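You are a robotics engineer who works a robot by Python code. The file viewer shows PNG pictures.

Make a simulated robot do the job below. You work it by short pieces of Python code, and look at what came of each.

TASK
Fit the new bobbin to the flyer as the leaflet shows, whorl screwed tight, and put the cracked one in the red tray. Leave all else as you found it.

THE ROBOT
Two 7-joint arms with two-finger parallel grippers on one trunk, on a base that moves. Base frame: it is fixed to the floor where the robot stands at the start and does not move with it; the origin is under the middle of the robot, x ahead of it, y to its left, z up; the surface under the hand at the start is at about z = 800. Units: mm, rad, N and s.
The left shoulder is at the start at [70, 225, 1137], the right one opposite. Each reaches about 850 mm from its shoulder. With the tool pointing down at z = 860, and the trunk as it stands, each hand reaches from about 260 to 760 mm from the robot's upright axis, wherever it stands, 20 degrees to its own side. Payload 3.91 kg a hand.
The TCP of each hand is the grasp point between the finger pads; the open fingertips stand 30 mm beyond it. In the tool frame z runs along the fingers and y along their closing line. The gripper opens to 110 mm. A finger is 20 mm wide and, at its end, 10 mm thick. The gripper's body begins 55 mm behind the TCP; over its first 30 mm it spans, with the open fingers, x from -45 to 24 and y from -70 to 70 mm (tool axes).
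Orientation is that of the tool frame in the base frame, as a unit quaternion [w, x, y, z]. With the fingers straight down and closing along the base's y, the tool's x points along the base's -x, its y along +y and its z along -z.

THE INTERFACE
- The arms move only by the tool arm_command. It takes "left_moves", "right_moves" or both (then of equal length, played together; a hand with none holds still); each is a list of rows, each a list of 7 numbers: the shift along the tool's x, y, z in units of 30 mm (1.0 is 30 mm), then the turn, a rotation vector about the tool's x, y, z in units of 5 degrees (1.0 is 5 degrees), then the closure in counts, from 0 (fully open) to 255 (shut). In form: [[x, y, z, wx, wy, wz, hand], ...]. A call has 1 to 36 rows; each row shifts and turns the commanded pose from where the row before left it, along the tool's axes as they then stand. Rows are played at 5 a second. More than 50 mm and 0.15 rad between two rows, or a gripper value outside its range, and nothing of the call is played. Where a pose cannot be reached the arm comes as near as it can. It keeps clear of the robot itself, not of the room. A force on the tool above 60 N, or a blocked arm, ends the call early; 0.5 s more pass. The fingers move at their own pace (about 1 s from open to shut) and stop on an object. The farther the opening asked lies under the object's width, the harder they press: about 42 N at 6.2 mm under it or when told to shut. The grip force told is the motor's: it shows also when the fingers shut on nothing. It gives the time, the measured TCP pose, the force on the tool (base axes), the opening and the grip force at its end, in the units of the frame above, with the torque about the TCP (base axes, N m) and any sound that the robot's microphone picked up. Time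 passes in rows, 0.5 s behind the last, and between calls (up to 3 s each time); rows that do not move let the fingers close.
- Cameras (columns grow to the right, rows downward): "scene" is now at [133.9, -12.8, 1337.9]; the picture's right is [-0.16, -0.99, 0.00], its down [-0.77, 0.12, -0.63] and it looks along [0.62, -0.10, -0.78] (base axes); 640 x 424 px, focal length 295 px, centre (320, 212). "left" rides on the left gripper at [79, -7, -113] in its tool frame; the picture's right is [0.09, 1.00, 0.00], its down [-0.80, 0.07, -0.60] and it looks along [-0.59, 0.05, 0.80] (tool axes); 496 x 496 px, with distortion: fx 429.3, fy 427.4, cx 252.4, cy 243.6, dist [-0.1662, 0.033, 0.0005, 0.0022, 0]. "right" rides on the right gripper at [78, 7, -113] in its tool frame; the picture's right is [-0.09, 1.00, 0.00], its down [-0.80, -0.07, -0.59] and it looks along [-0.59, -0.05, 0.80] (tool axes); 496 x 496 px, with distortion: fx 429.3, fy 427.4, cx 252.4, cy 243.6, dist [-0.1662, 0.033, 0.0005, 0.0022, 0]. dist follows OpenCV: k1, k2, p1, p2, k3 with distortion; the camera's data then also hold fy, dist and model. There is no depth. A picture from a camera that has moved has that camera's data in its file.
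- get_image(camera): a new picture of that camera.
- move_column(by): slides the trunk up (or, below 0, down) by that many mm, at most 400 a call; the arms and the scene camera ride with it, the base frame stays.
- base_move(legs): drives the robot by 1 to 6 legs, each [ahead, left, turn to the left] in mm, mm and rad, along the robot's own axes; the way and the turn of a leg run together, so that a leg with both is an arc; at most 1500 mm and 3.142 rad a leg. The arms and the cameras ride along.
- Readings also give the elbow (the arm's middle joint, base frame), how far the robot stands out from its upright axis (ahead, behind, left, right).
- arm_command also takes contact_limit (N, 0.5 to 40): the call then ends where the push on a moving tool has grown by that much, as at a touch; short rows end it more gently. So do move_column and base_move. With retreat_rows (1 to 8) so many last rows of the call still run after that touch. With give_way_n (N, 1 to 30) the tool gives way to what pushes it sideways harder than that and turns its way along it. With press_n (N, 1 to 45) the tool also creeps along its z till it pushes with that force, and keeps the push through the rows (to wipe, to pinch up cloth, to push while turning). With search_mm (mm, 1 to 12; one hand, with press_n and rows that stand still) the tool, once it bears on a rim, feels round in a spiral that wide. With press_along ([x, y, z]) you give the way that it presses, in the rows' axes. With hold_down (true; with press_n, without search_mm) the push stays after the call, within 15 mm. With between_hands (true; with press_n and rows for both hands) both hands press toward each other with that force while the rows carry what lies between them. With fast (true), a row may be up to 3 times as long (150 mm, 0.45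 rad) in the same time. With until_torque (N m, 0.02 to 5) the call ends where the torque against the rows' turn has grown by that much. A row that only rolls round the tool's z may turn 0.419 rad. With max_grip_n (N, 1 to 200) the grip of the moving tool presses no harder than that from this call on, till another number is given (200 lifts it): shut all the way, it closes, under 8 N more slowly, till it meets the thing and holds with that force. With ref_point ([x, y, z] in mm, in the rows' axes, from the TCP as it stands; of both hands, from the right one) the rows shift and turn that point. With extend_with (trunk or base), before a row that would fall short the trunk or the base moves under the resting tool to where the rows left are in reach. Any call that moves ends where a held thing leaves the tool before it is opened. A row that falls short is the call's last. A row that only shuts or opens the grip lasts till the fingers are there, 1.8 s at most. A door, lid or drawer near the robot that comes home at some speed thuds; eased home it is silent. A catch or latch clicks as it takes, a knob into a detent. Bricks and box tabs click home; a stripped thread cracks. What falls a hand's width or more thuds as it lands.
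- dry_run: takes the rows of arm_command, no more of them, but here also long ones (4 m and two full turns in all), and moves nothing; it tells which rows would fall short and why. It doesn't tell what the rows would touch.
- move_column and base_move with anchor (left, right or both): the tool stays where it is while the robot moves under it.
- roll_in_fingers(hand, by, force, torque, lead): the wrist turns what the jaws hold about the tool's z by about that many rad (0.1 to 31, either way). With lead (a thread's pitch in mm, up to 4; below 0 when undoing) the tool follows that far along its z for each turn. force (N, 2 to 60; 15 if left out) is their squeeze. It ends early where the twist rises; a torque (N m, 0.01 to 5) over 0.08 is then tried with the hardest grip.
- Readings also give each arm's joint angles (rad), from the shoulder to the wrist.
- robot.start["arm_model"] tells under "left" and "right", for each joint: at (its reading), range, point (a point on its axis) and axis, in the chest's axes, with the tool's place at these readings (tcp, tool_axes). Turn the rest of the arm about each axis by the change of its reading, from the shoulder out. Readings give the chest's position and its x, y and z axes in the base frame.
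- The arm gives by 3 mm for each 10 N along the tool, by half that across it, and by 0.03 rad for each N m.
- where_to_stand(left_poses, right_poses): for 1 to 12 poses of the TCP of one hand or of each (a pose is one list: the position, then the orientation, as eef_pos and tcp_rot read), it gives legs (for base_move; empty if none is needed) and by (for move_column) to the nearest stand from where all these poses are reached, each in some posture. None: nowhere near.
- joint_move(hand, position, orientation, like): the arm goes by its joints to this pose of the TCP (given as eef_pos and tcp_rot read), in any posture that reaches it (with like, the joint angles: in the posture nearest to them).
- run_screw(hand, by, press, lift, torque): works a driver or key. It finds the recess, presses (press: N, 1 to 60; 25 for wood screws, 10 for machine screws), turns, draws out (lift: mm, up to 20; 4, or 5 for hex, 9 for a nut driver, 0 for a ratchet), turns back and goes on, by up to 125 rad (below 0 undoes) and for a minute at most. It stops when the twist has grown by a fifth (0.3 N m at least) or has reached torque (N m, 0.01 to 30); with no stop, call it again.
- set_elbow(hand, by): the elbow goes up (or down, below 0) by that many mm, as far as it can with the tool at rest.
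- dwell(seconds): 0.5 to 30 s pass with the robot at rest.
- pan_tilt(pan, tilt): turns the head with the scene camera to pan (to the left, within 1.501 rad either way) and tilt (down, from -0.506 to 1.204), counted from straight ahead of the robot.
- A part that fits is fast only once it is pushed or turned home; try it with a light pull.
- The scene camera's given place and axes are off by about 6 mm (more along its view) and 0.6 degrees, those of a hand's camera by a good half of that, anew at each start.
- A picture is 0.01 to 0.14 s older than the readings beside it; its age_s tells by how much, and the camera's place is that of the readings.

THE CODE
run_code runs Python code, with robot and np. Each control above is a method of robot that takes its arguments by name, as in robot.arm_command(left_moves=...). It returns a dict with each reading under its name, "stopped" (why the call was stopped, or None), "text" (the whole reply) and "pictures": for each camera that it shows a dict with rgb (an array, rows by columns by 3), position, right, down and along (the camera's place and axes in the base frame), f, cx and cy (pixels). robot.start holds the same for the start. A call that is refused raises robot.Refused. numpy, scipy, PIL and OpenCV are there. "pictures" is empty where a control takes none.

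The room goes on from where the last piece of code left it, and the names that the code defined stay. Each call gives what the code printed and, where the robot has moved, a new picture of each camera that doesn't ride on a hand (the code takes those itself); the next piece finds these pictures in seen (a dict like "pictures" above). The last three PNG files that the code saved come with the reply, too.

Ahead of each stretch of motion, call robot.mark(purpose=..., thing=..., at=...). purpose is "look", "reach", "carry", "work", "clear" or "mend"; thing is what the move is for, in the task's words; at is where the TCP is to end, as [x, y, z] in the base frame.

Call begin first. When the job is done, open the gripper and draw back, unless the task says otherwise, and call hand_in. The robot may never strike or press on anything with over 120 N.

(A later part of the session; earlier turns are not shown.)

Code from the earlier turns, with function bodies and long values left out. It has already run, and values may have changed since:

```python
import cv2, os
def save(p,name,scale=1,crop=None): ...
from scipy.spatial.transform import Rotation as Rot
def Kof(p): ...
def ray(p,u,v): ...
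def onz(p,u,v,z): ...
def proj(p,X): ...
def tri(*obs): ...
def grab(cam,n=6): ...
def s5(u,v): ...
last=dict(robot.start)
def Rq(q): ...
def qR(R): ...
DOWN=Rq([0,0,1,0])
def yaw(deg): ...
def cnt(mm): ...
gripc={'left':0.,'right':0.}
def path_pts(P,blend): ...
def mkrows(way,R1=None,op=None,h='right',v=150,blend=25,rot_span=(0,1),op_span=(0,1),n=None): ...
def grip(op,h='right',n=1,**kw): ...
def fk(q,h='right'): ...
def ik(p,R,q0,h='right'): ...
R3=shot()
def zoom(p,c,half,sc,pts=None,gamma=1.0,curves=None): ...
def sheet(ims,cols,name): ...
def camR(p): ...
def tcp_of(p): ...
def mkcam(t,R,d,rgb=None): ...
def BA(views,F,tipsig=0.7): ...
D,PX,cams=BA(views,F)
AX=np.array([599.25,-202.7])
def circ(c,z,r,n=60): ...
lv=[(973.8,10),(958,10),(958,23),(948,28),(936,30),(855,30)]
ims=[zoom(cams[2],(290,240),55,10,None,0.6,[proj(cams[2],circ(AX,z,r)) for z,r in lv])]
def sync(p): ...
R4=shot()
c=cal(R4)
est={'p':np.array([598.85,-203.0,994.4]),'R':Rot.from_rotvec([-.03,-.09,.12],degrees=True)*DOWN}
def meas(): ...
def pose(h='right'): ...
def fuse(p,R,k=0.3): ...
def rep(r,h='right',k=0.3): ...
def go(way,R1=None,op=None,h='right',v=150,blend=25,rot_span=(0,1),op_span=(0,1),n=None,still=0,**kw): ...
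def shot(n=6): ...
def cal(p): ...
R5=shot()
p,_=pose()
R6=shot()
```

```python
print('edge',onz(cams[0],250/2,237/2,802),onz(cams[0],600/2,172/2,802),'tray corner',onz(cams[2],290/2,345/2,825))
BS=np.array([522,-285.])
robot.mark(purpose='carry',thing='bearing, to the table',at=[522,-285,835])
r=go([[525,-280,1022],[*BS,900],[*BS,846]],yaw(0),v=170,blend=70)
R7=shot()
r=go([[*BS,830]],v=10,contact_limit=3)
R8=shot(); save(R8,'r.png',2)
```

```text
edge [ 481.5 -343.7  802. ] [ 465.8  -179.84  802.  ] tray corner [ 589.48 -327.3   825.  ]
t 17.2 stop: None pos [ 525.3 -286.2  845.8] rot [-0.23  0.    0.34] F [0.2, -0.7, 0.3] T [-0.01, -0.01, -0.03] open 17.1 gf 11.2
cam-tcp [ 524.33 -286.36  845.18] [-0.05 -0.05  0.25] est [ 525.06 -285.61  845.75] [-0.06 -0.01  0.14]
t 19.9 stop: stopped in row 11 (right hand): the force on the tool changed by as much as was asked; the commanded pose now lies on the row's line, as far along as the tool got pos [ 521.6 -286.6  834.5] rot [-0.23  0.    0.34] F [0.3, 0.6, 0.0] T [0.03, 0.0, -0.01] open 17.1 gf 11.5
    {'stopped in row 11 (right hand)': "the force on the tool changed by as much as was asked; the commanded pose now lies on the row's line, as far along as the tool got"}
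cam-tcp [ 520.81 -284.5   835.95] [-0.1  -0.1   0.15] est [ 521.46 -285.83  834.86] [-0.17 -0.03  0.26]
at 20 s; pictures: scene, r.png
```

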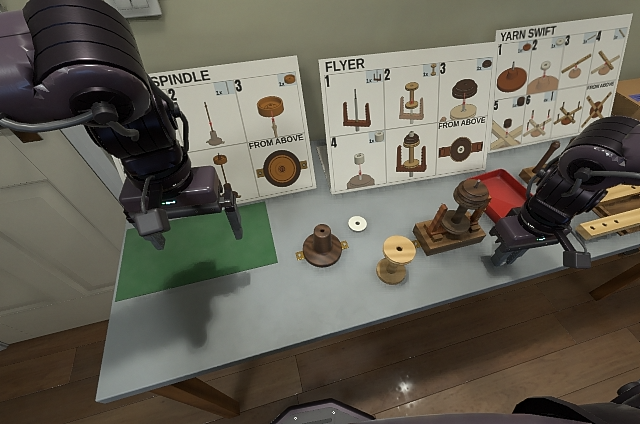

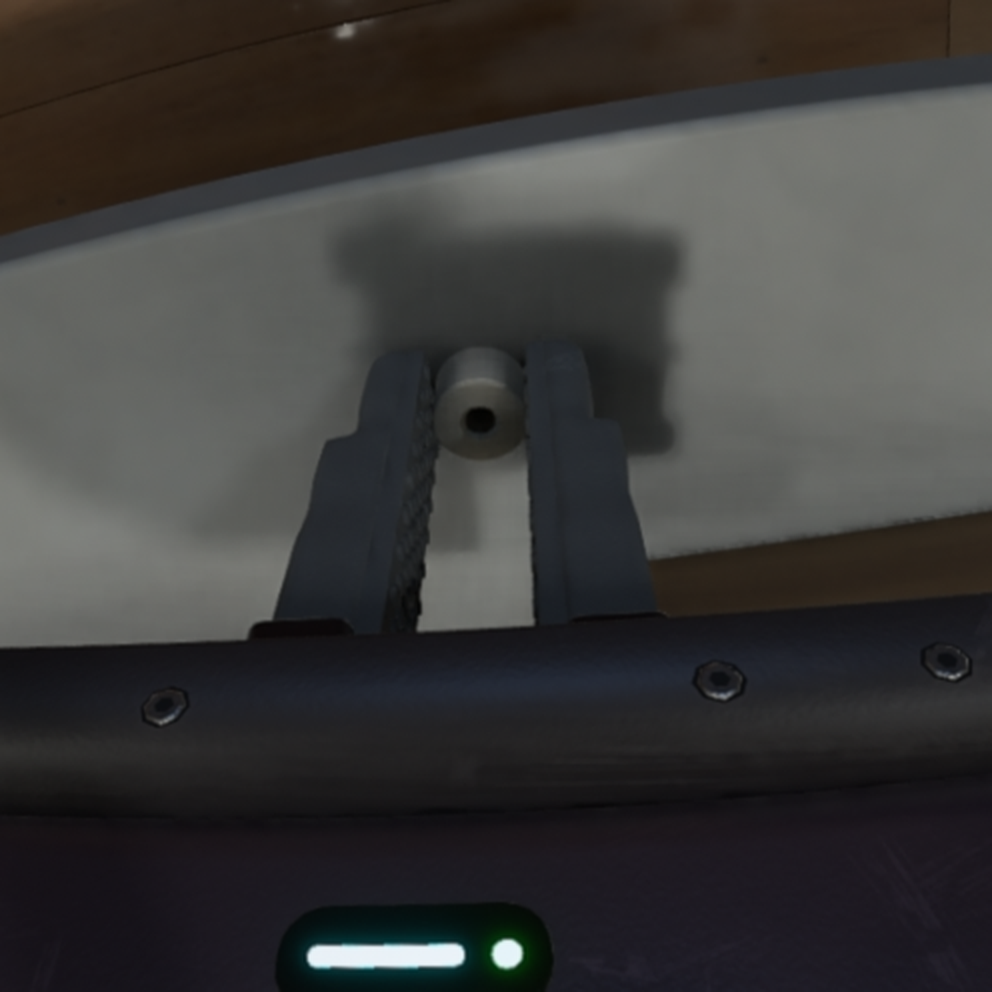

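```python
def onx(p,u,v,x):
    o,d=ray(p,u,v); return o+d*(x-o[0])/d[0]
for nm,v,rr in [('bob lo',204.5,29),('bob top',211.5,29),('wh lo',217,26.3),('wh mid',224.5,26.3),('up lo',233.3,20.2),('up top',238.7,20.2),('bear lo',254.3,9),('bear top',266.5,9)]:
    print(nm,onx(cams[2],293,v,599.25-rr))
BEAR_TCP=pose()
robot.mark(purpose='clear',thing='bearing, on the table',at=[521.5,-285.8,835])
grip(36)
R9=shot()
robot.mark(purpose='reach',thing='whorl',at=[599,-203,1018])
p,_=pose()
r=go([[p[0],p[1],1030],[599.2,-203.2,1035],[599.2,-203.2,1005]],yaw(0),op=68,v=170,blend=45,op_span=(0.1,0.7))
R10=shot(); sheet([zoom(R9,(245,170),100,3,None,0.6),zoom(R10,(245,170),100,3,None,0.6)],2,'g.png')
```

```text
bob lo [ 570.25 -199.56  932.42]
bob top [ 570.25 -200.3   941.09]
wh lo [ 572.95 -200.59  943.55]
wh mid [ 572.95 -201.34  952.2 ]
up lo [ 579.05 -201.61  953.35]
up top [ 579.05 -202.11  959.21]
bear lo [ 590.25 -202.57  961.01]
bear top [ 590.25 -203.6   973.22]
t 20.6 stop: None pos [ 521.5 -286.7  835.7] rot [-0.11  0.11  0.34] F [0.6, 0.2, -0.3] T [0.0, 0.01, 0.0] open 36.1 gf 0.1
    {'left_mean force': [-0.3, 0.02, -0.16], 'right_mean force': [-0.1, -0.02, 0.24]}
cam-tcp [ 522.87 -285.86  834.55] [-0.05 -0.03  0.11] est [ 521.82 -286.04  834.97] [-0.13  0.    0.24]
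t 23.7 stop: None pos [ 598.7 -203.4 1004.9] rot [-0.11  0.   -0.11] F [0.2, 0.3, 0.3] T [-0.03, 0.0, 0.02] open 68.1 gf 0.1
cam-tcp [ 597.57 -202.33 1006.27] [-0.05 -0.05 -0.16] est [ 598.68 -203.03 1005.3 ] [-0.04 -0.01 -0.07]
at 24 s; pictures: scene, g.png
```

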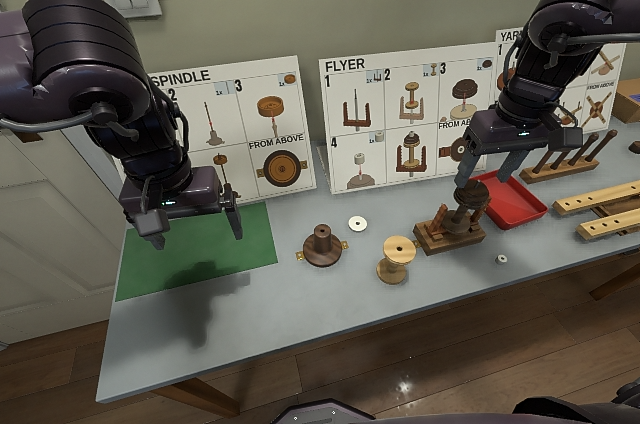

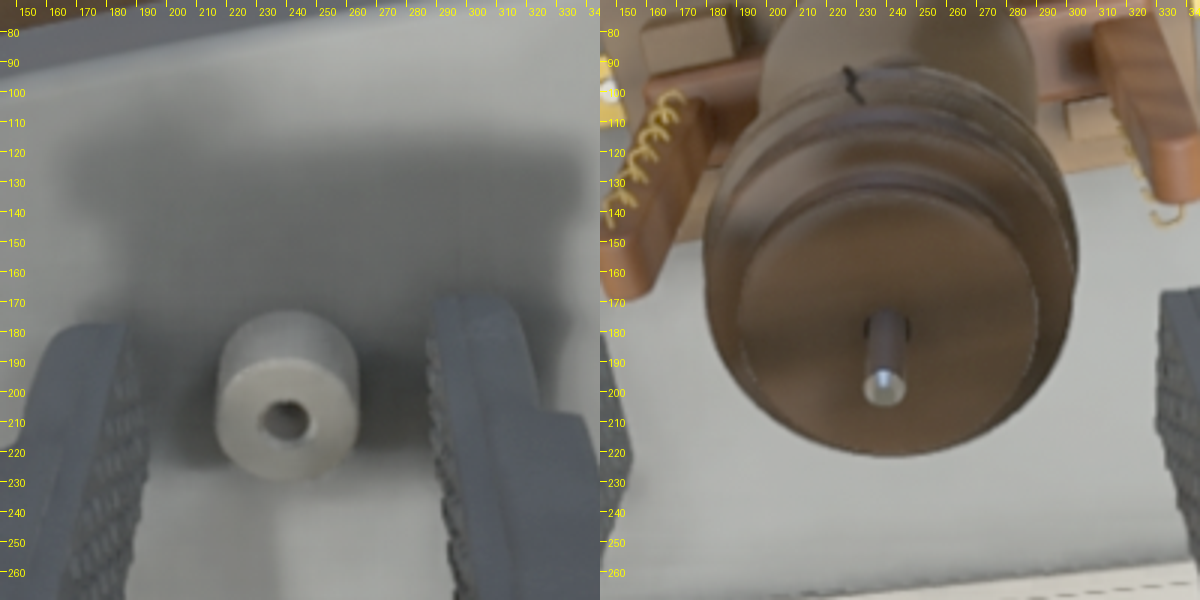

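```python
c=cal(R10); print(onz(c,240.4,178.7,960.5),onz(c,239.3,198.5,975))
robot.mark(purpose='reach',thing='whorl',at=[599.2,-203,975])
r=go([[599.2,-203.0,975]],yaw(0),v=50)
R11=shot(); c=cal(R11)
zoom(c,(240,200),90,6,None,0.6,[proj(c,circ(est['p'],z,r)) for z,r in [(976,2.5),(960.3,3),(960.3,20),(952.5,26.3),(941,29)]]).save('g.png')
S2=grab('scene'); save(S2,'s.png',10,(435,150,525,240))
```

```text
[ 599.39 -203.04  960.5 ] [ 600.37 -203.31  975.  ]
t 25.1 stop: None pos [ 599.3 -203.9  972.9] rot [-0.11  0.   -0.11] F [0.2, -0.6, -0.2] T [-0.01, 0.01, 0.0] open 68.1 gf 0.1
cam-tcp [ 599.2  -202.63  974.16] [-0.04 -0.11 -0.19] est [ 599.22 -203.11  973.22] [-0.04 -0.03 -0.07]
at 25 s; pictures: scene, g.png, s.png
```

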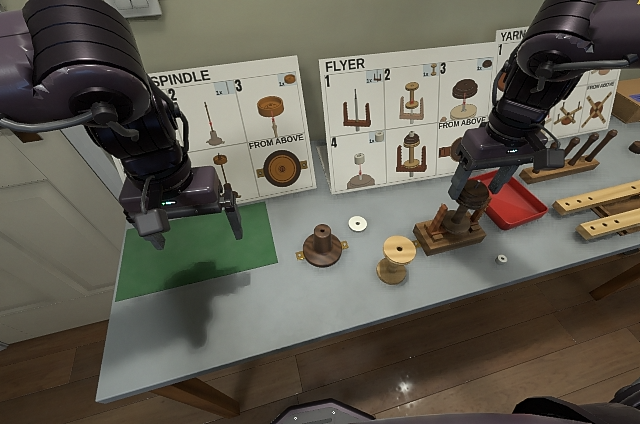

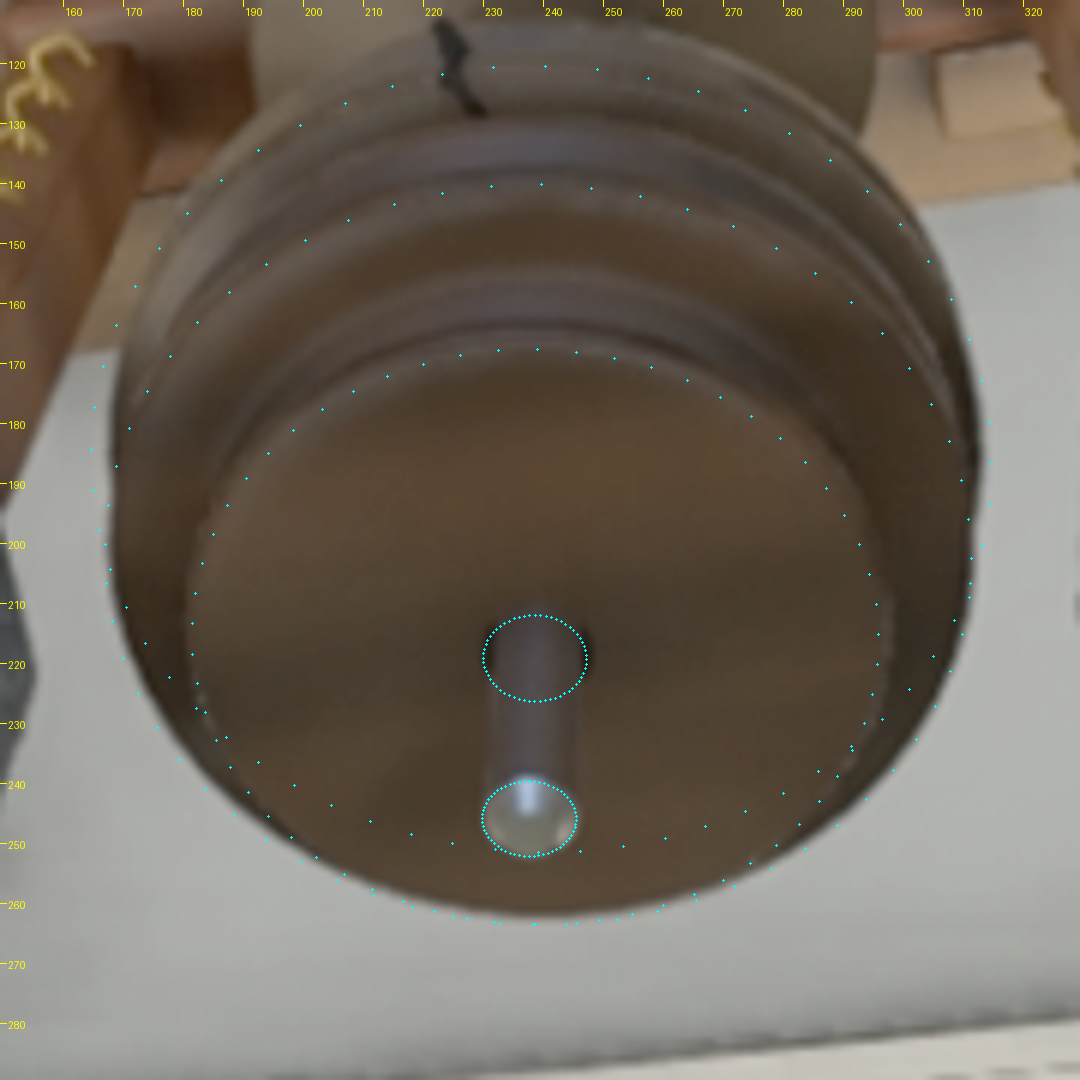

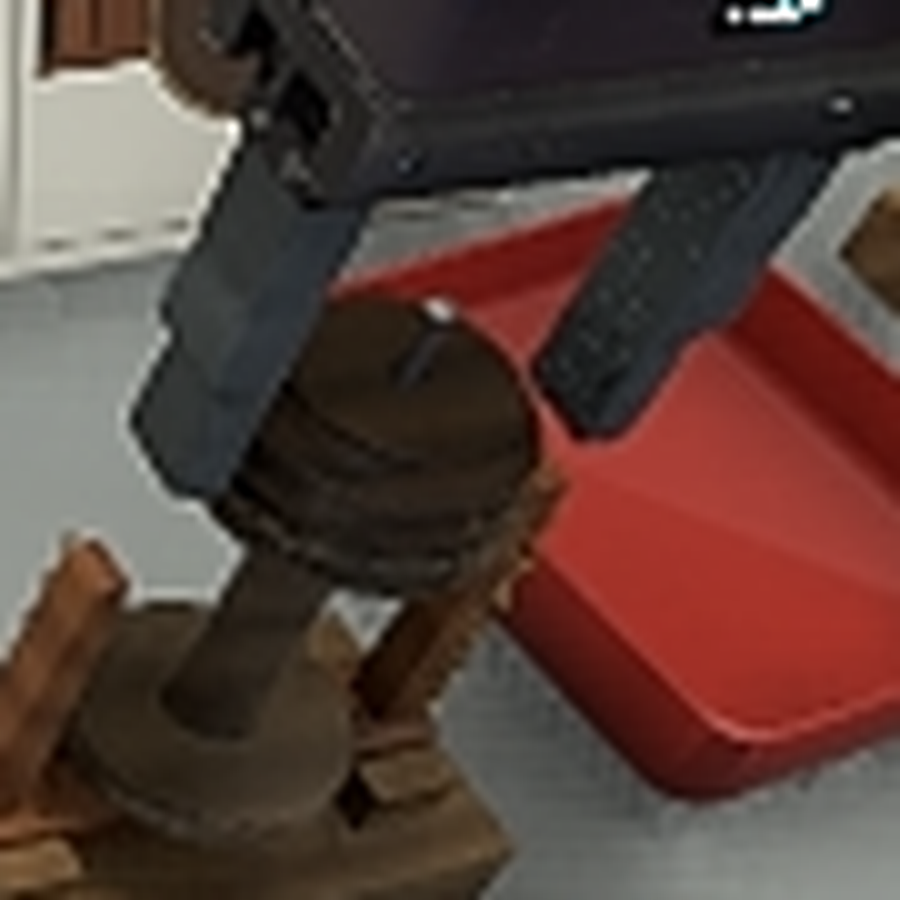

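```python
robot.mark(purpose='work',thing='whorl, unscrew',at=[599.2,-203,975])
r=go([[599.2,-203.0,974.6]],op=60,n=2)
grip(0,n=2,max_grip_n=30)
R12=shot()
def turn(deg,step,lead=0,still=2,**kw):
    # about the tool's z; plus = clockwise seen from above
    n=int(np.ceil(abs(deg)/step)); a=deg/n
    rows=[[0,0,lead*a/360/30,0,0,a/5,gripc['right']]]*n
    t=robot.dry_run(right_moves=rows)['text']
    if 'every row is in reach' not in t: raise Exception(t)
    r=robot.arm_command(right_moves=rows+[[0,0,0,0,0,0,gripc['right']]]*still,**kw)
    est['p']=est['p']+est['R'].apply([0,0,lead*deg/360]); est['R']=est['R']*Rot.from_euler('z',deg,degrees=True)
    return rep(r)
if 48<last['right_opening']<54:
    r=turn(-40,5,lead=1,until_torque=0.6)
R13=shot(); sheet([zoom(R12,(240,190),100,3,None,0.6),zoom(R13,(240,190),100,3,None,0.6)],2,'g.png')
```

```text
t 26.9 stop: None pos [ 599.3 -203.7  973.3] rot [ 0.11  0.11 -0.11] F [-0.6, -0.4, 0.2] T [0.01, 0.0, -0.01] open 59.1 gf 0.1
t 28.4 stop: None pos [ 599.5 -203.6  973.4] rot [-0.11  0.   -0.11] F [-0.2, 0.0, 0.1] T [-0.01, 0.02, 0.02] open 52.4 gf 25.0
    {'left_mean force': [0.17, -0.03, 0.1], 'right_mean force': [-0.22, -0.03, 0.01]}
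cam-tcp [ 598.99 -202.97  975.88] [ 0.07 -0.21 -0.15] est [ 599.23 -203.24  974.44] [-0.   -0.04 -0.11]
t 30.5 stop: None pos [ 598.5 -202.3  975.2] rot [-0.23  0.   39.88] F [0.8, -0.5, -0.5] T [-0.04, -0.05, 0.01] open 52.4 gf 25.2
    {'left_mean force': [0.47, -0.03, 0.04], 'right_mean force': [0.79, 0.07, -0.21]}
cam-tcp [ 598.74 -201.2   975.21] [-0.1  -0.03 39.82] est [ 598.94 -202.52  974.86] [-0.09 -0.03 39.87]
at 31 s; pictures: scene, g.png
```

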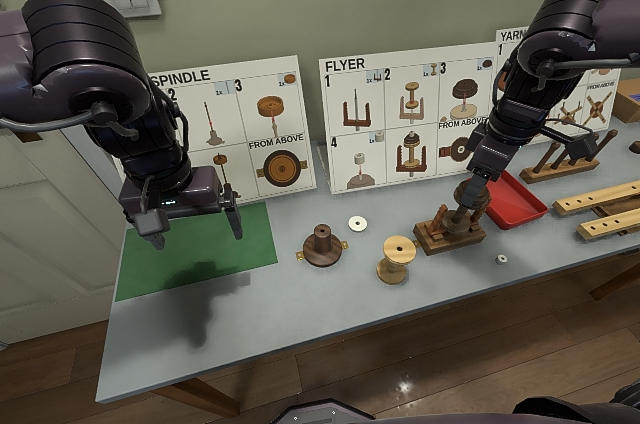

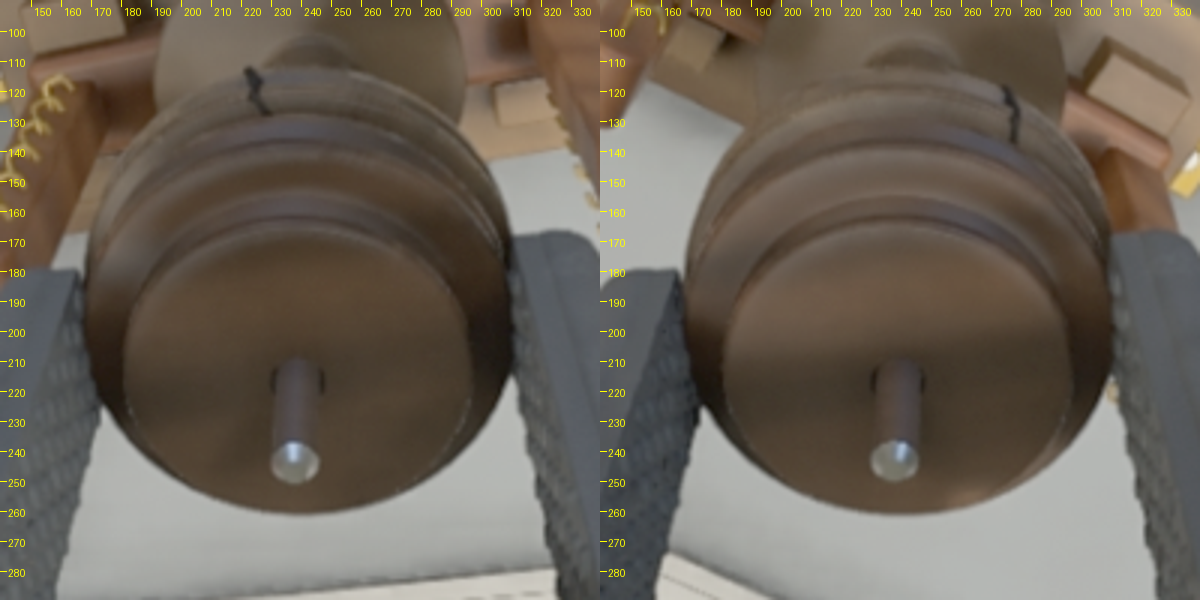

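```python
r=turn(-250,15,lead=1,until_torque=0.5,contact_limit=15)
print(r['right_joint angles'])
R14=shot(); sheet([zoom(R12,(238,225),40,8,None,0.6),zoom(R14,(238,225),40,8,None,0.6)],2,'g.png'); save(R14,'r.png',2)
```

```text
t 34.5 stop: None pos [ 600.4 -202.9  975.5] rot [  0.     0.24 -69.89] F [0.6, 1.8, 0.3] T [0.0, -0.05, 0.02] open 52.4 gf 24.7
    {'left_mean force': [-0.13, -0.31, 0.06], 'right_mean force': [0.76, 0.4, 0.06]}
[-0.419, 2.367, 0.318, 1.895, -1.084, 0.593, -2.719]
cam-tcp [ 599.75 -202.31  976.73] [  0.06   0.12 -70.07] est [ 599.47 -202.55  975.84] [  0.     0.04 -70.06]
at 35 s; pictures: scene, g.png, r.png
```

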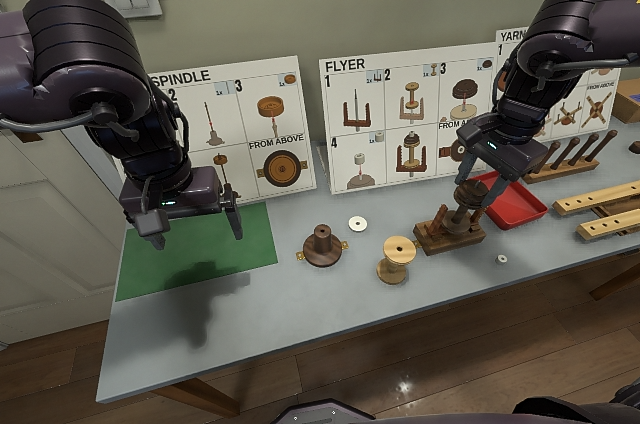

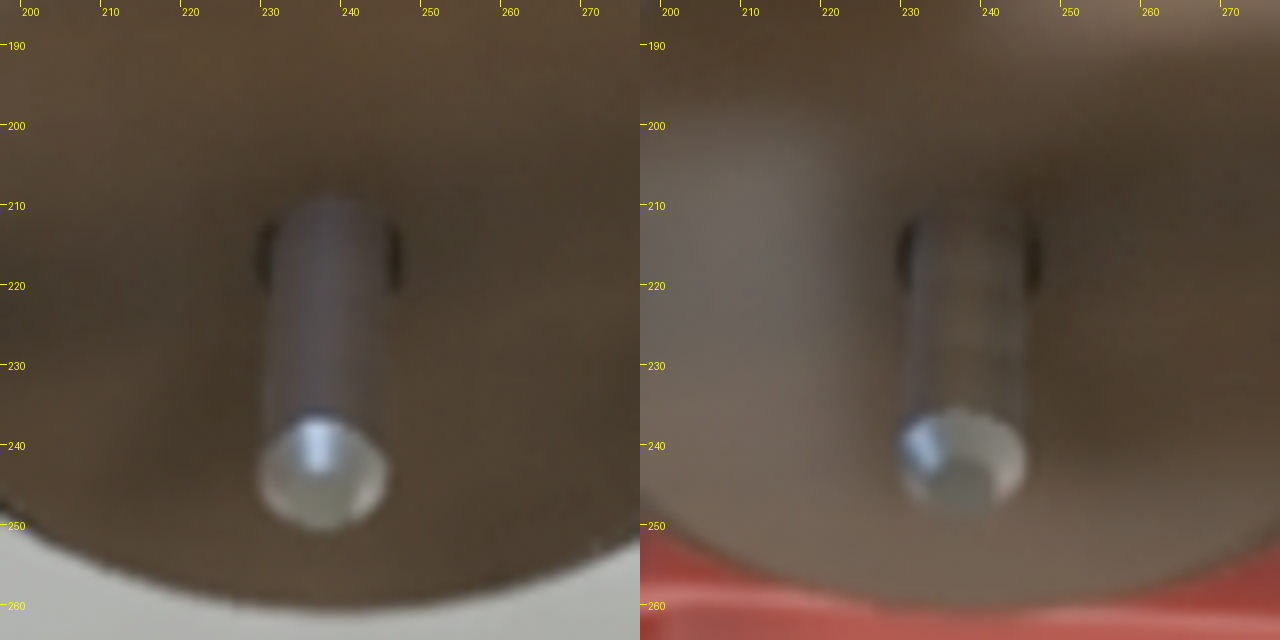

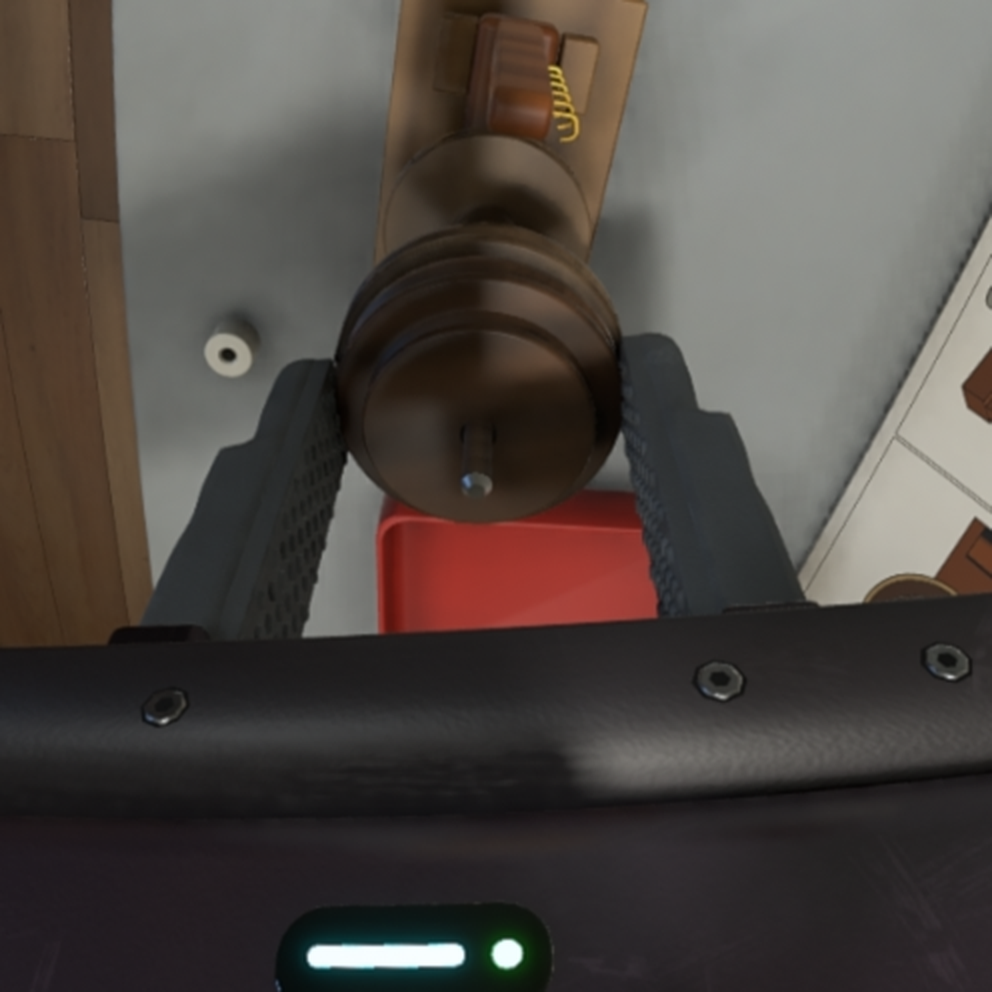

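```python
from scipy.ndimage import map_coordinates
def back(deg,op=63,dp=(0,0,0)):
    n=int(np.ceil(abs(deg)/23)); a=deg/n; g=cnt(op); gripc['right']=g
    rows=[[0,0,0,0,0,0,g]]; R=est['R']
    for i in range(n):
        rows.append([*map(float,R.inv().apply(np.array(dp)/n)/30),0,0,a/5,g]); R=R*Rot.from_euler('z',a,degrees=True)
    t=robot.dry_run(right_moves=rows)['text']
    if 'every row is in reach' not in t: raise Exception(t)
    r=robot.arm_command(right_moves=rows); est['R']=R; est['p']=est['p']+dp
    return rep(r)
def shift(a,b,box,rng_=12):
    A=cv2.cvtColor(a['rgb'],cv2.COLOR_RGB2GRAY).astype(np.float32);B=cv2.cvtColor(b['rgb'],cv2.COLOR_RGB2GRAY).astype(np.float32)
    x0,y0,x1,y1=box;s=8
    Tm=cv2.resize(A[y0:y1,x0:x1],None,fx=s,fy=s,interpolation=cv2.INTER_CUBIC)
    I=cv2.resize(B[y0-rng_:y1+rng_,x0-rng_:x1+rng_],None,fx=s,fy=s,interpolation=cv2.INTER_CUBIC)
    m=cv2.matchTemplate(I,Tm,cv2.TM_CCOEFF_NORMED);_,v,_,l=cv2.minMaxLoc(m)
    return np.array([l[0]/s-rng_,l[1]/s-rng_,v])
def rise(p):
    a=shift(R12,p,(227,233,249,253));b=shift(R12,p,(205,254,275,266))
    print('tip',a,'whorl',b,'rise mm %.2f'%(b[1]/1.77-a[1]/1.87))
r=back(290,dp=(-0.2,-0.4,-0.3))
R15=shot(); rise(R11); rise(R14); rise(R15)
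sheet([zoom(R12,(238,225),40,8,None,0.6),zoom(R15,(238,225),40,8,None,0.6)],2,'g.png')
```

```text
t 38.2 stop: None pos [ 600.1 -204.3  974.4] rot [ 0.23  0.23 -0.34] F [-0.2, -0.2, 0.1] T [-0.01, -0.01, 0.0] open 62.6 gf 0.0
cam-tcp [ 599.48 -203.51  975.5 ] [ 0.19 -0.02 -0.42] est [ 599.51 -203.39  975.27] [ 0.11  0.06 -0.21]
tip [0.12 1.88 0.99] whorl [0.38 1.25 1.  ] rise mm -0.30
tip [-0.25 -1.62  0.62] whorl [5.25 0.88 0.68] rise mm 1.36
tip [ 0.88 -3.75  0.99] whorl [ 0.5  -1.75  1.  ] rise mm 1.02
at 38 s; pictures: scene, g.png
```

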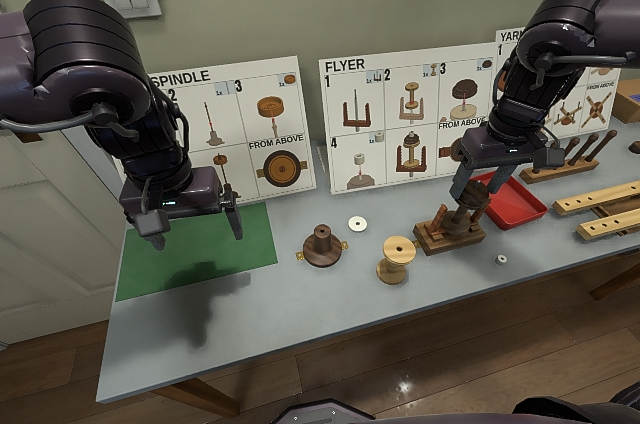

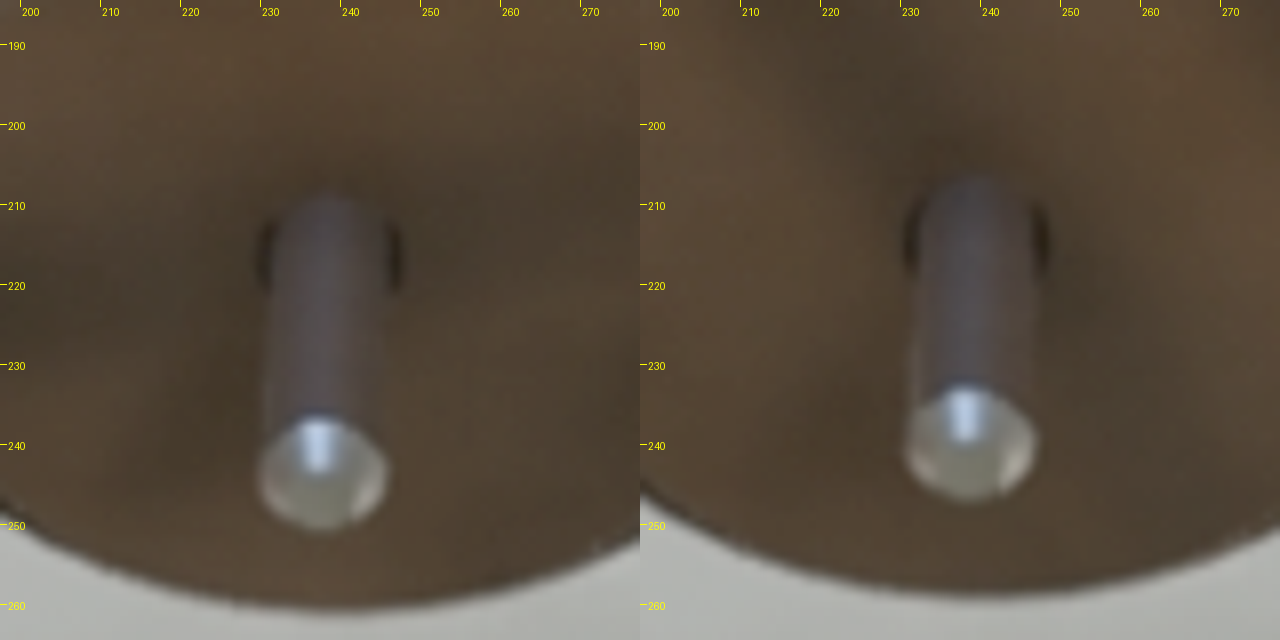

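```python
grip(0,max_grip_n=20)
r=turn(-290,20,lead=1.25,until_torque=0.5,contact_limit=15)
R16=shot()
r=back(290,dp=(0,0.2,-0.5))
R17=shot(); rise(R17); print(shift(R14,R16,(227,233,249,253)),shift(R14,R16,(205,250,275,266)))
sheet([zoom(R16,(238,225),40,8,None,0.6),zoom(R17,(238,225),40,8,None,0.6)],2,'g.png')
```

```text
t 40.3 stop: None pos [ 599.8 -204.   974.9] rot [-0.11  0.    0.23] F [0.4, -0.3, -0.5] T [-0.15, -0.07, 0.03] open 52.6 gf 20.0
    {'left_mean force': [-0.17, -0.02, 0.0], 'right_mean force': [0.14, 0.11, 0.02]}
t 44.0 stop: None pos [ 599.5 -201.7  976.7] rot [  0.     0.12 -70.05] F [-0.2, -0.2, -0.4] T [-0.05, 0.0, 0.02] open 52.4 gf 19.8
    {'left_mean force': [-0.05, -0.23, 0.59], 'right_mean force': [0.08, -0.9, 0.09]}
cam-tcp [ 599.98 -201.98  977.82] [ -0.14  -0.21 -70.11] est [ 599.67 -202.76  976.7 ] [ -0.03   0.01 -70.08]
t 47.8 stop: None pos [ 598.8 -204.   978.2] rot [-0.11 -0.23 -0.23] F [-0.6, -0.6, 0.8] T [0.0, 0.0, -0.03] open 63.5 gf 0.2
cam-tcp [ 598.91 -203.32  978.1 ] [-0.09 -0.13 -0.47] est [ 599.28 -203.07  977.12] [-0.06 -0.07 -0.21]
tip [ 2.75 -4.62  0.98] whorl [ 2.62 -1.75  1.  ] rise mm 1.48
[ 0.25 -3.12  0.97] [-0.38 -1.5   0.97]
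at 48 s; pictures: scene, g.png
```

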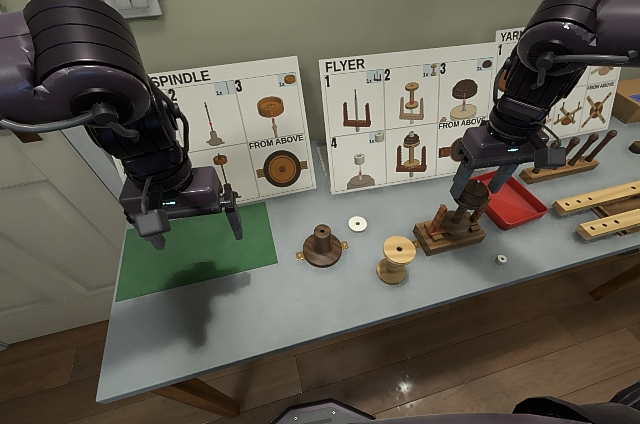

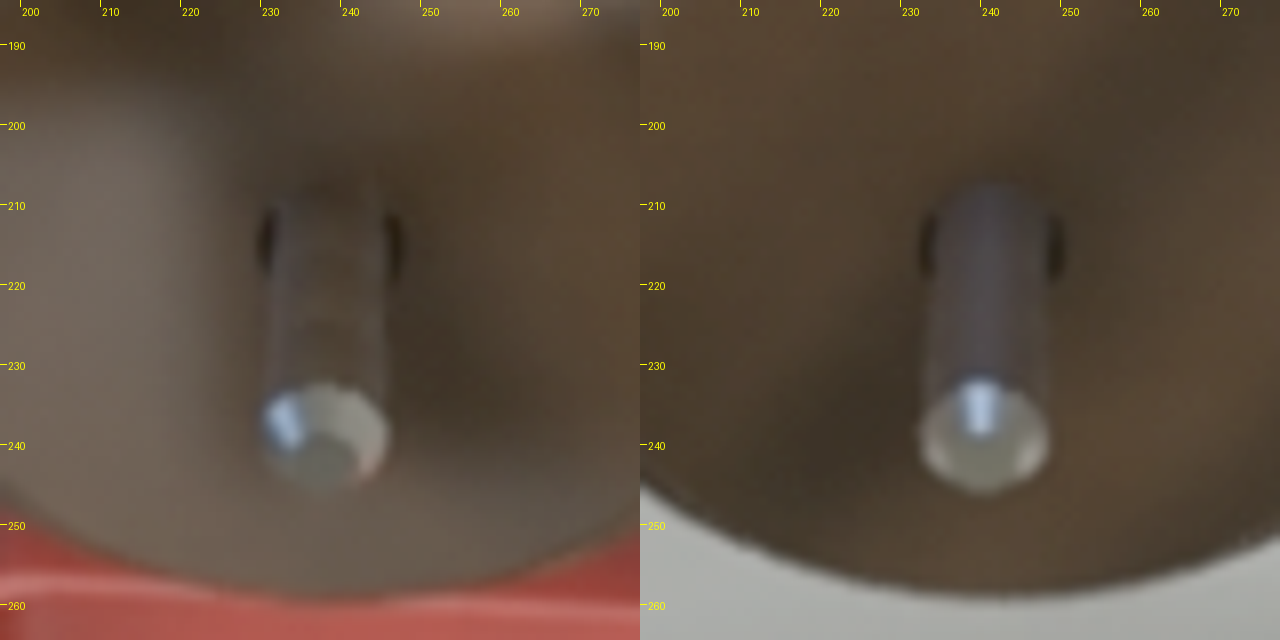

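```python
def gripmove(dp,op=0,**kw):
    g=cnt(op); gripc['right']=g
    rows=[[*map(float,est['R'].inv().apply(np.array(dp,float))/30),0,0,0,g],[0,0,0,0,0,0,g]]
    r=robot.arm_command(right_moves=rows,**kw); est['p']=est['p']+dp
    return rep(r)
r=gripmove([0,0.7,-0.6],max_grip_n=20)
if r['right_grip_force']<15: grip(0,n=2)
R18=shot()
r=turn(-290,20,lead=1.25,until_torque=0.5,contact_limit=15)
R19=shot()
rise(R18); print(shift(R14,R19,(227,233,249,253)),shift(R14,R19,(205,250,275,266)))
r=back(290,dp=(0,0.2,-0.3))
R20=shot(); rise(R20)
for p in (R11,R12,R15,R17,R18,R20): print(shift(R12,p,(227,233,249,253)),shift(R12,p,(226,206,251,226)))
sheet([zoom(R19,(238,225),40,8,None,0.6),zoom(R20,(238,225),40,8,None,0.6)],2,'g.png')
```

```text
t 49.5 stop: None pos [ 599.  -203.6  978. ] rot [-0.11  0.11 -0.23] F [-0.8, 0.2, 0.2] T [-0.06, 0.0, -0.04] open 52.9 gf 20.3
cam-tcp [ 599.47 -203.05  977.29] [ 0.03  0.15 -0.3 ] est [ 599.27 -202.82  977.05] [-0.05  0.02 -0.24]
t 53.4 stop: None pos [ 599.8 -201.8  977.4] rot [  0.     0.   -70.05] F [0.8, 0.9, -0.6] T [0.0, 0.04, 0.0] open 52.9 gf 20.2
    {'left_mean force': [0.08, -0.38, -0.17], 'right_mean force': [0.66, 0.83, 0.23]}
cam-tcp [ 600.12 -201.45  978.49] [  0.08  -0.06 -70.01] est [ 599.6  -202.25  978.02] [ -0.01  -0.02 -70.14]
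tip [ 0.25 -4.12  0.98] whorl [ 0.25 -1.12  1.  ] rise mm 1.57
[ 0.25 -4.    0.97] [ 0.25 -1.62  0.94]
t 57.0 stop: None pos [ 599.8 -202.1  977.1] rot [-0.23  0.23 -0.23] F [0.7, -0.5, 0.1] T [-0.01, -0.01, 0.0] open 62.9 gf 0.1
cam-tcp [ 599.3  -200.88  977.9 ] [-0.04  0.08 -0.36] est [ 599.57 -201.77  977.62] [-0.07  0.07 -0.21]
tip [-1.   -5.62  0.97] whorl [-0.62 -0.88  1.  ] rise mm 2.51
[0.12 1.88 0.99] [0.25 1.62 0.96]
[0. 0. 1.] [0. 0. 1.]
[ 0.88 -3.75  0.99] [ 0.88 -1.75  0.91]
[ 2.75 -4.62  0.98] [ 2.62 -0.62  0.95]
[ 0.25 -4.12  0.98] [ 0.25 -0.25  0.96]
[-1.   -5.62  0.97] [-0.75  0.    0.95]
at 57 s; pictures: scene, g.png
```

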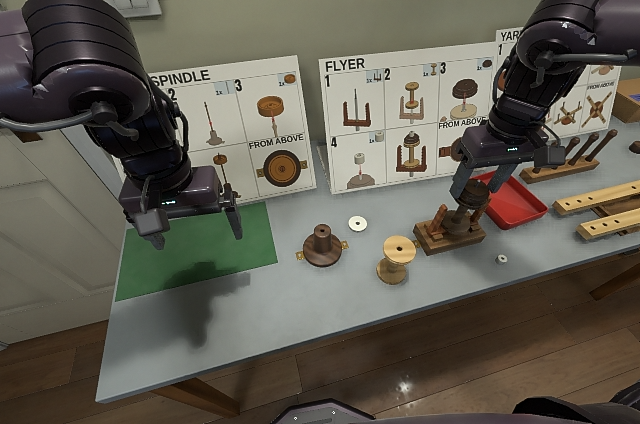

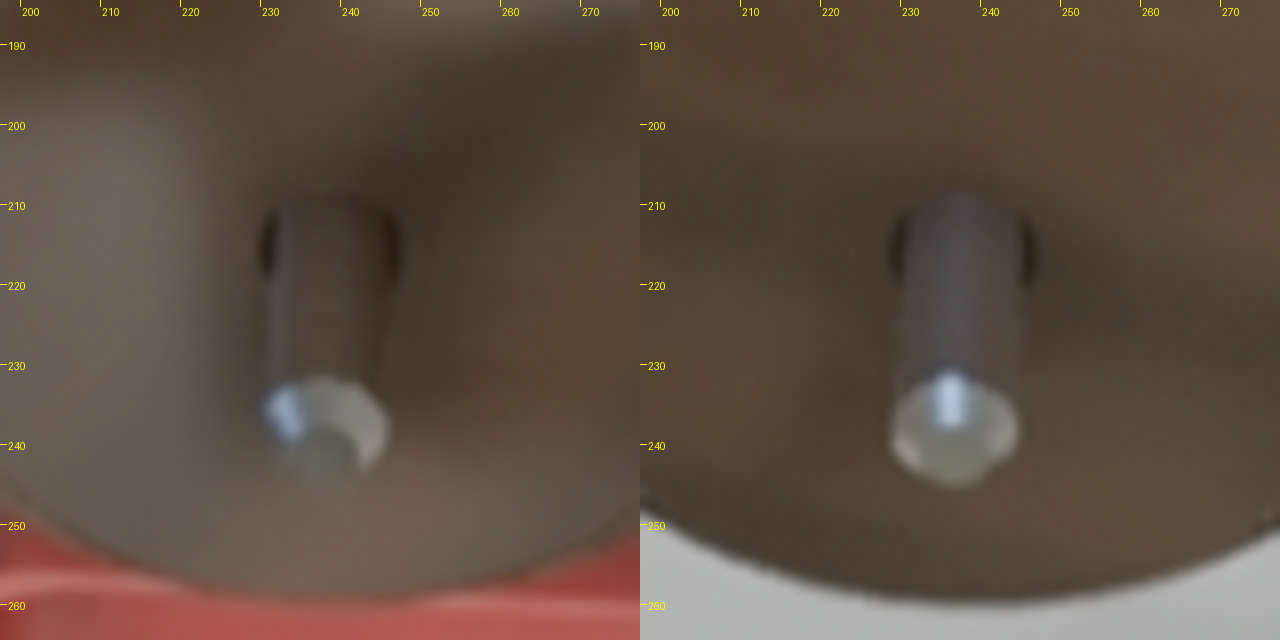

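```python
def rise(p):
    a=shift(R12,p,(227,233,249,253),20);b=shift(R12,p,(226,206,251,226))
    print('tip',a,'hole',b,'rise mm %.2f'%((b[1]-a[1])/1.85))
r=gripmove([0,-0.4,0],max_grip_n=20)
R21=shot(); rise(R21)
r=go([est['p']+[0,0,2.2]],n=2,still=3,contact_limit=4)
R22=shot(); rise(R22)
sheet([zoom(R21,(240,170),110,3,None,0.6),zoom(R22,(240,170),110,3,None,0.6)],2,'g.png')
```

```text
t 58.6 stop: None pos [ 598.3 -203.6  977.5] rot [ 0.11  0.23 -0.34] F [0.0, -1.0, 0.0] T [0.0, -0.01, 0.02] open 52.8 gf 20.5
cam-tcp [ 599.07 -203.07  978.29] [ 0.18  0.14 -0.46] est [ 599.16 -202.71  977.76] [ 0.03  0.12 -0.31]
tip [ 0.12 -4.25  0.98] hole [0.38 0.5  0.92] rise mm 2.57
t 59.9 stop: None pos [ 599.4 -203.8  980.5] rot [ 0.    0.23 -0.34] F [0.7, -0.2, -2.0] T [-0.02, 0.0, 0.0] open 52.8 gf 21.0
    {'left_mean force': [0.01, 0.01, 0.1], 'right_mean force': [0.03, -0.08, -1.03]}
cam-tcp [ 599.05 -202.33  980.82] [ 0.11  0.05 -0.47] est [ 599.19 -202.86  980.3 ] [ 0.05  0.13 -0.36]
tip [ 0.12 -4.62  0.99] hole [0.38 0.5  0.92] rise mm 2.77
at 60 s; pictures: scene, g.png
```

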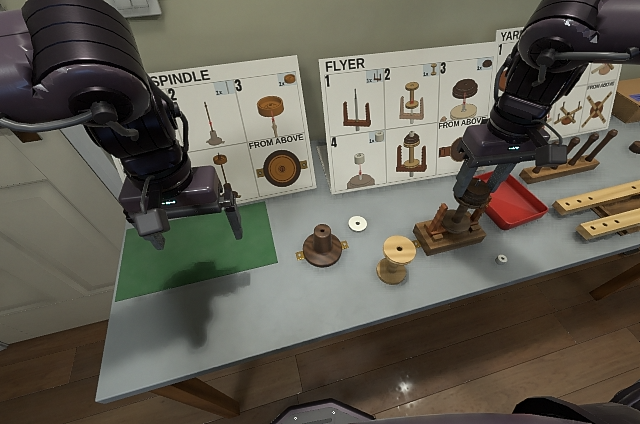

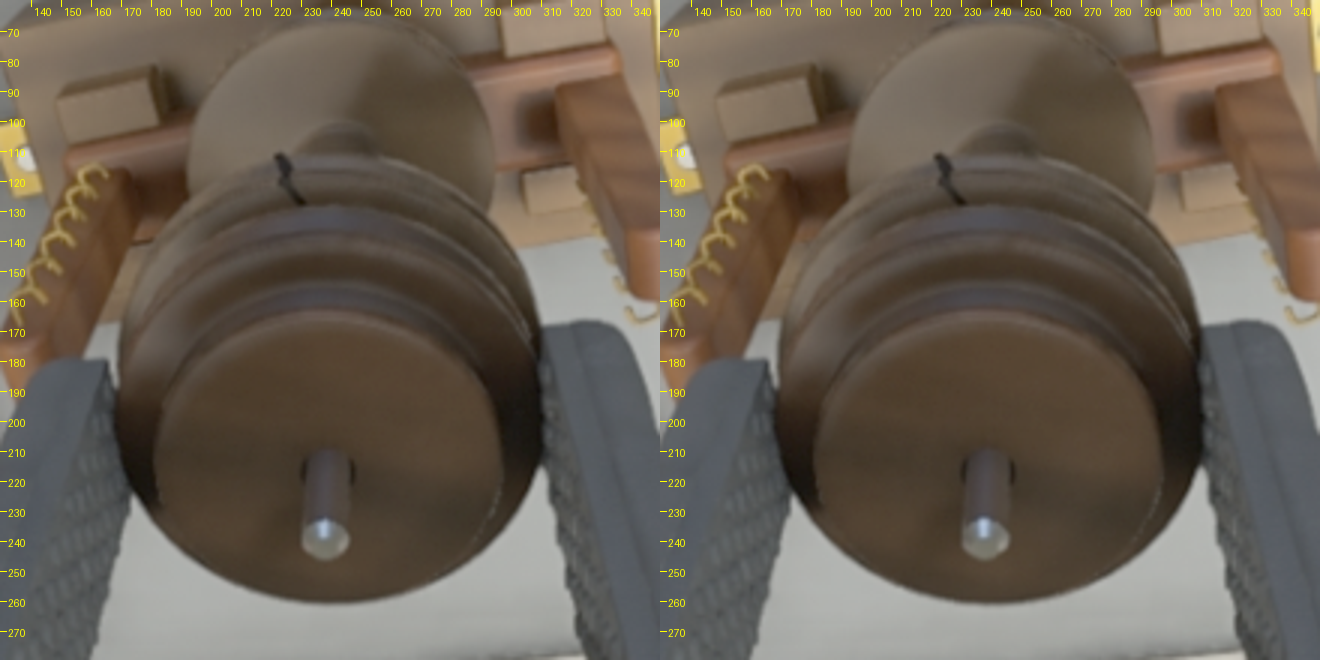

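```python
r=turn(-290,20,lead=0,still=3,until_torque=0.5,contact_limit=15)
R23=shot()
for p in (R14,R16,R19,R23): print(shift(R14,p,(227,233,249,253)),shift(R14,p,(226,206,251,226)))
sheet([zoom(R19,(240,150),130,3,None,0.6),zoom(R23,(240,150),130,3,None,0.6)],2,'g.png')
```

```text
t 63.6 stop: None pos [ 599.1 -203.3  980.4] rot [  0.12  -0.12 -70.05] F [-0.1, -0.5, -1.7] T [0.01, -0.01, 0.0] open 52.8 gf 20.6
    {'left_mean force': [0.07, 0.03, 0.18], 'right_mean force': [0.48, 0.22, -1.68]}
cam-tcp [ 599.16 -202.13  980.47] [  0.14  -0.19 -70.1 ] est [ 599.16 -202.78  980.36] [  0.04  -0.   -70.22]
[0. 0. 1.] [0. 0. 1.]
[ 0.25 -3.12  0.97] [ 0.25 -1.5   0.87]
[ 0.25 -4.    0.97] [ 0.12 -0.38  0.86]
[ 0.12 -4.62  0.97] [0.   1.   0.91]
at 64 s; pictures: scene, g.png
```

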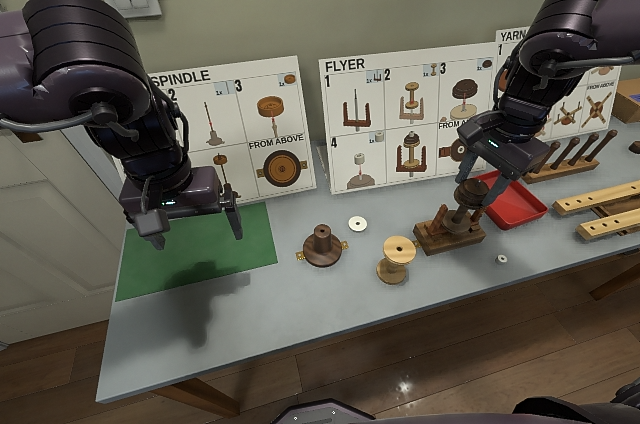

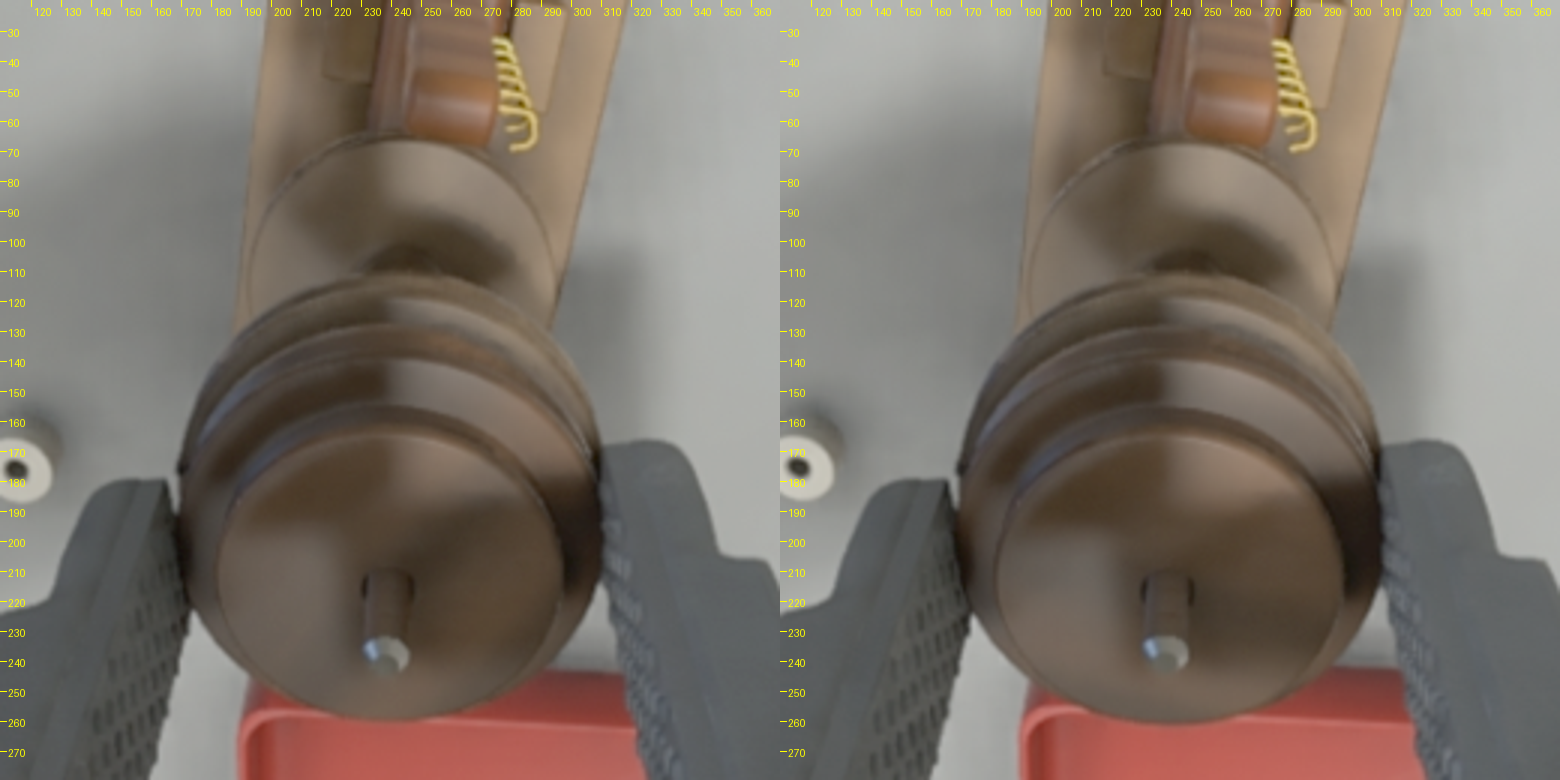

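```python
def regrip(deg,dz_before=0,dp=(0,0,0),op=63):
    n=int(np.ceil(abs(deg)/23)); a=deg/n; g=cnt(op)
    rows=([[0,0,-dz_before/30,0,0,0,255]] if dz_before else [])+[[0,0,0,0,0,0,g]]; R=est['R']
    for i in range(n):
        rows.append([*map(float,R.inv().apply(np.array(dp,float)/n)/30),0,0,a/5,g]); R=R*Rot.from_euler('z',a,degrees=True)
    rows.append([0,0,0,0,0,0,255])
    t=robot.dry_run(right_moves=rows)['text']
    if 'every row is in reach' not in t: raise Exception(t)
    r=robot.arm_command(right_moves=rows); est['R']=R; est['p']=est['p']+dp+np.array([0,0,dz_before]); gripc['right']=255
    return rep(r)
def rise2(p):
    a=shift(R14,p,(227,233,249,253),24);b=shift(R14,p,(226,206,251,224),6)
    v=(b[1]-a[1])/1.85+1.0
    print('tip',a,'hole',b,'rise mm %.2f'%v); return v
r=regrip(290,-1.3)
Ra=shot(); rise(Ra)
r=turn(-290,20,lead=3.2,still=4,until_torque=0.5,contact_limit=15)
Rb=shot(); rise2(R23); rise2(Rb)
sheet([zoom(Ra,(240,190),100,3,None,0.6),zoom(Rb,(240,190),100,3,None,0.6)],2,'g.png')
```

```text
t 68.9 stop: None pos [ 600.5 -202.9  978.2] rot [-0.34  0.   -0.34] F [0.0, -0.3, 0.5] T [0.01, 0.02, 0.04] open 52.8 gf 20.7
cam-tcp [ 599.49 -200.77  980.4 ] [-0.2  -0.13 -0.49] est [ 599.54 -200.77  979.2 ] [-0.11 -0.05 -0.32]
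tip [ 0.   -5.75  0.98] hole [0.12 0.5  0.89] rise mm 3.38
t 72.9 stop: None pos [ 600.3 -202.   981.8] rot [  0.24   0.12 -70.46] F [-0.3, 0.6, -0.1] T [0.03, 0.0, 0.02] open 52.8 gf 20.7
    {'left_mean force': [0.17, -0.3, 0.1], 'right_mean force': [0.12, 0.36, -0.26]}
cam-tcp [ 601.7  -201.49  983.05] [  0.19   0.09 -70.46] est [ 600.25 -201.22  982.1 ] [  0.07  -0.01 -70.39]
tip [ 0.12 -4.62  0.97] hole [0.   0.75 0.92] rise mm 3.91
tip [-0.62 -9.38  0.88] hole [-0.88  0.62  0.72] rise mm 6.41
at 73 s; pictures: scene, g.png
```

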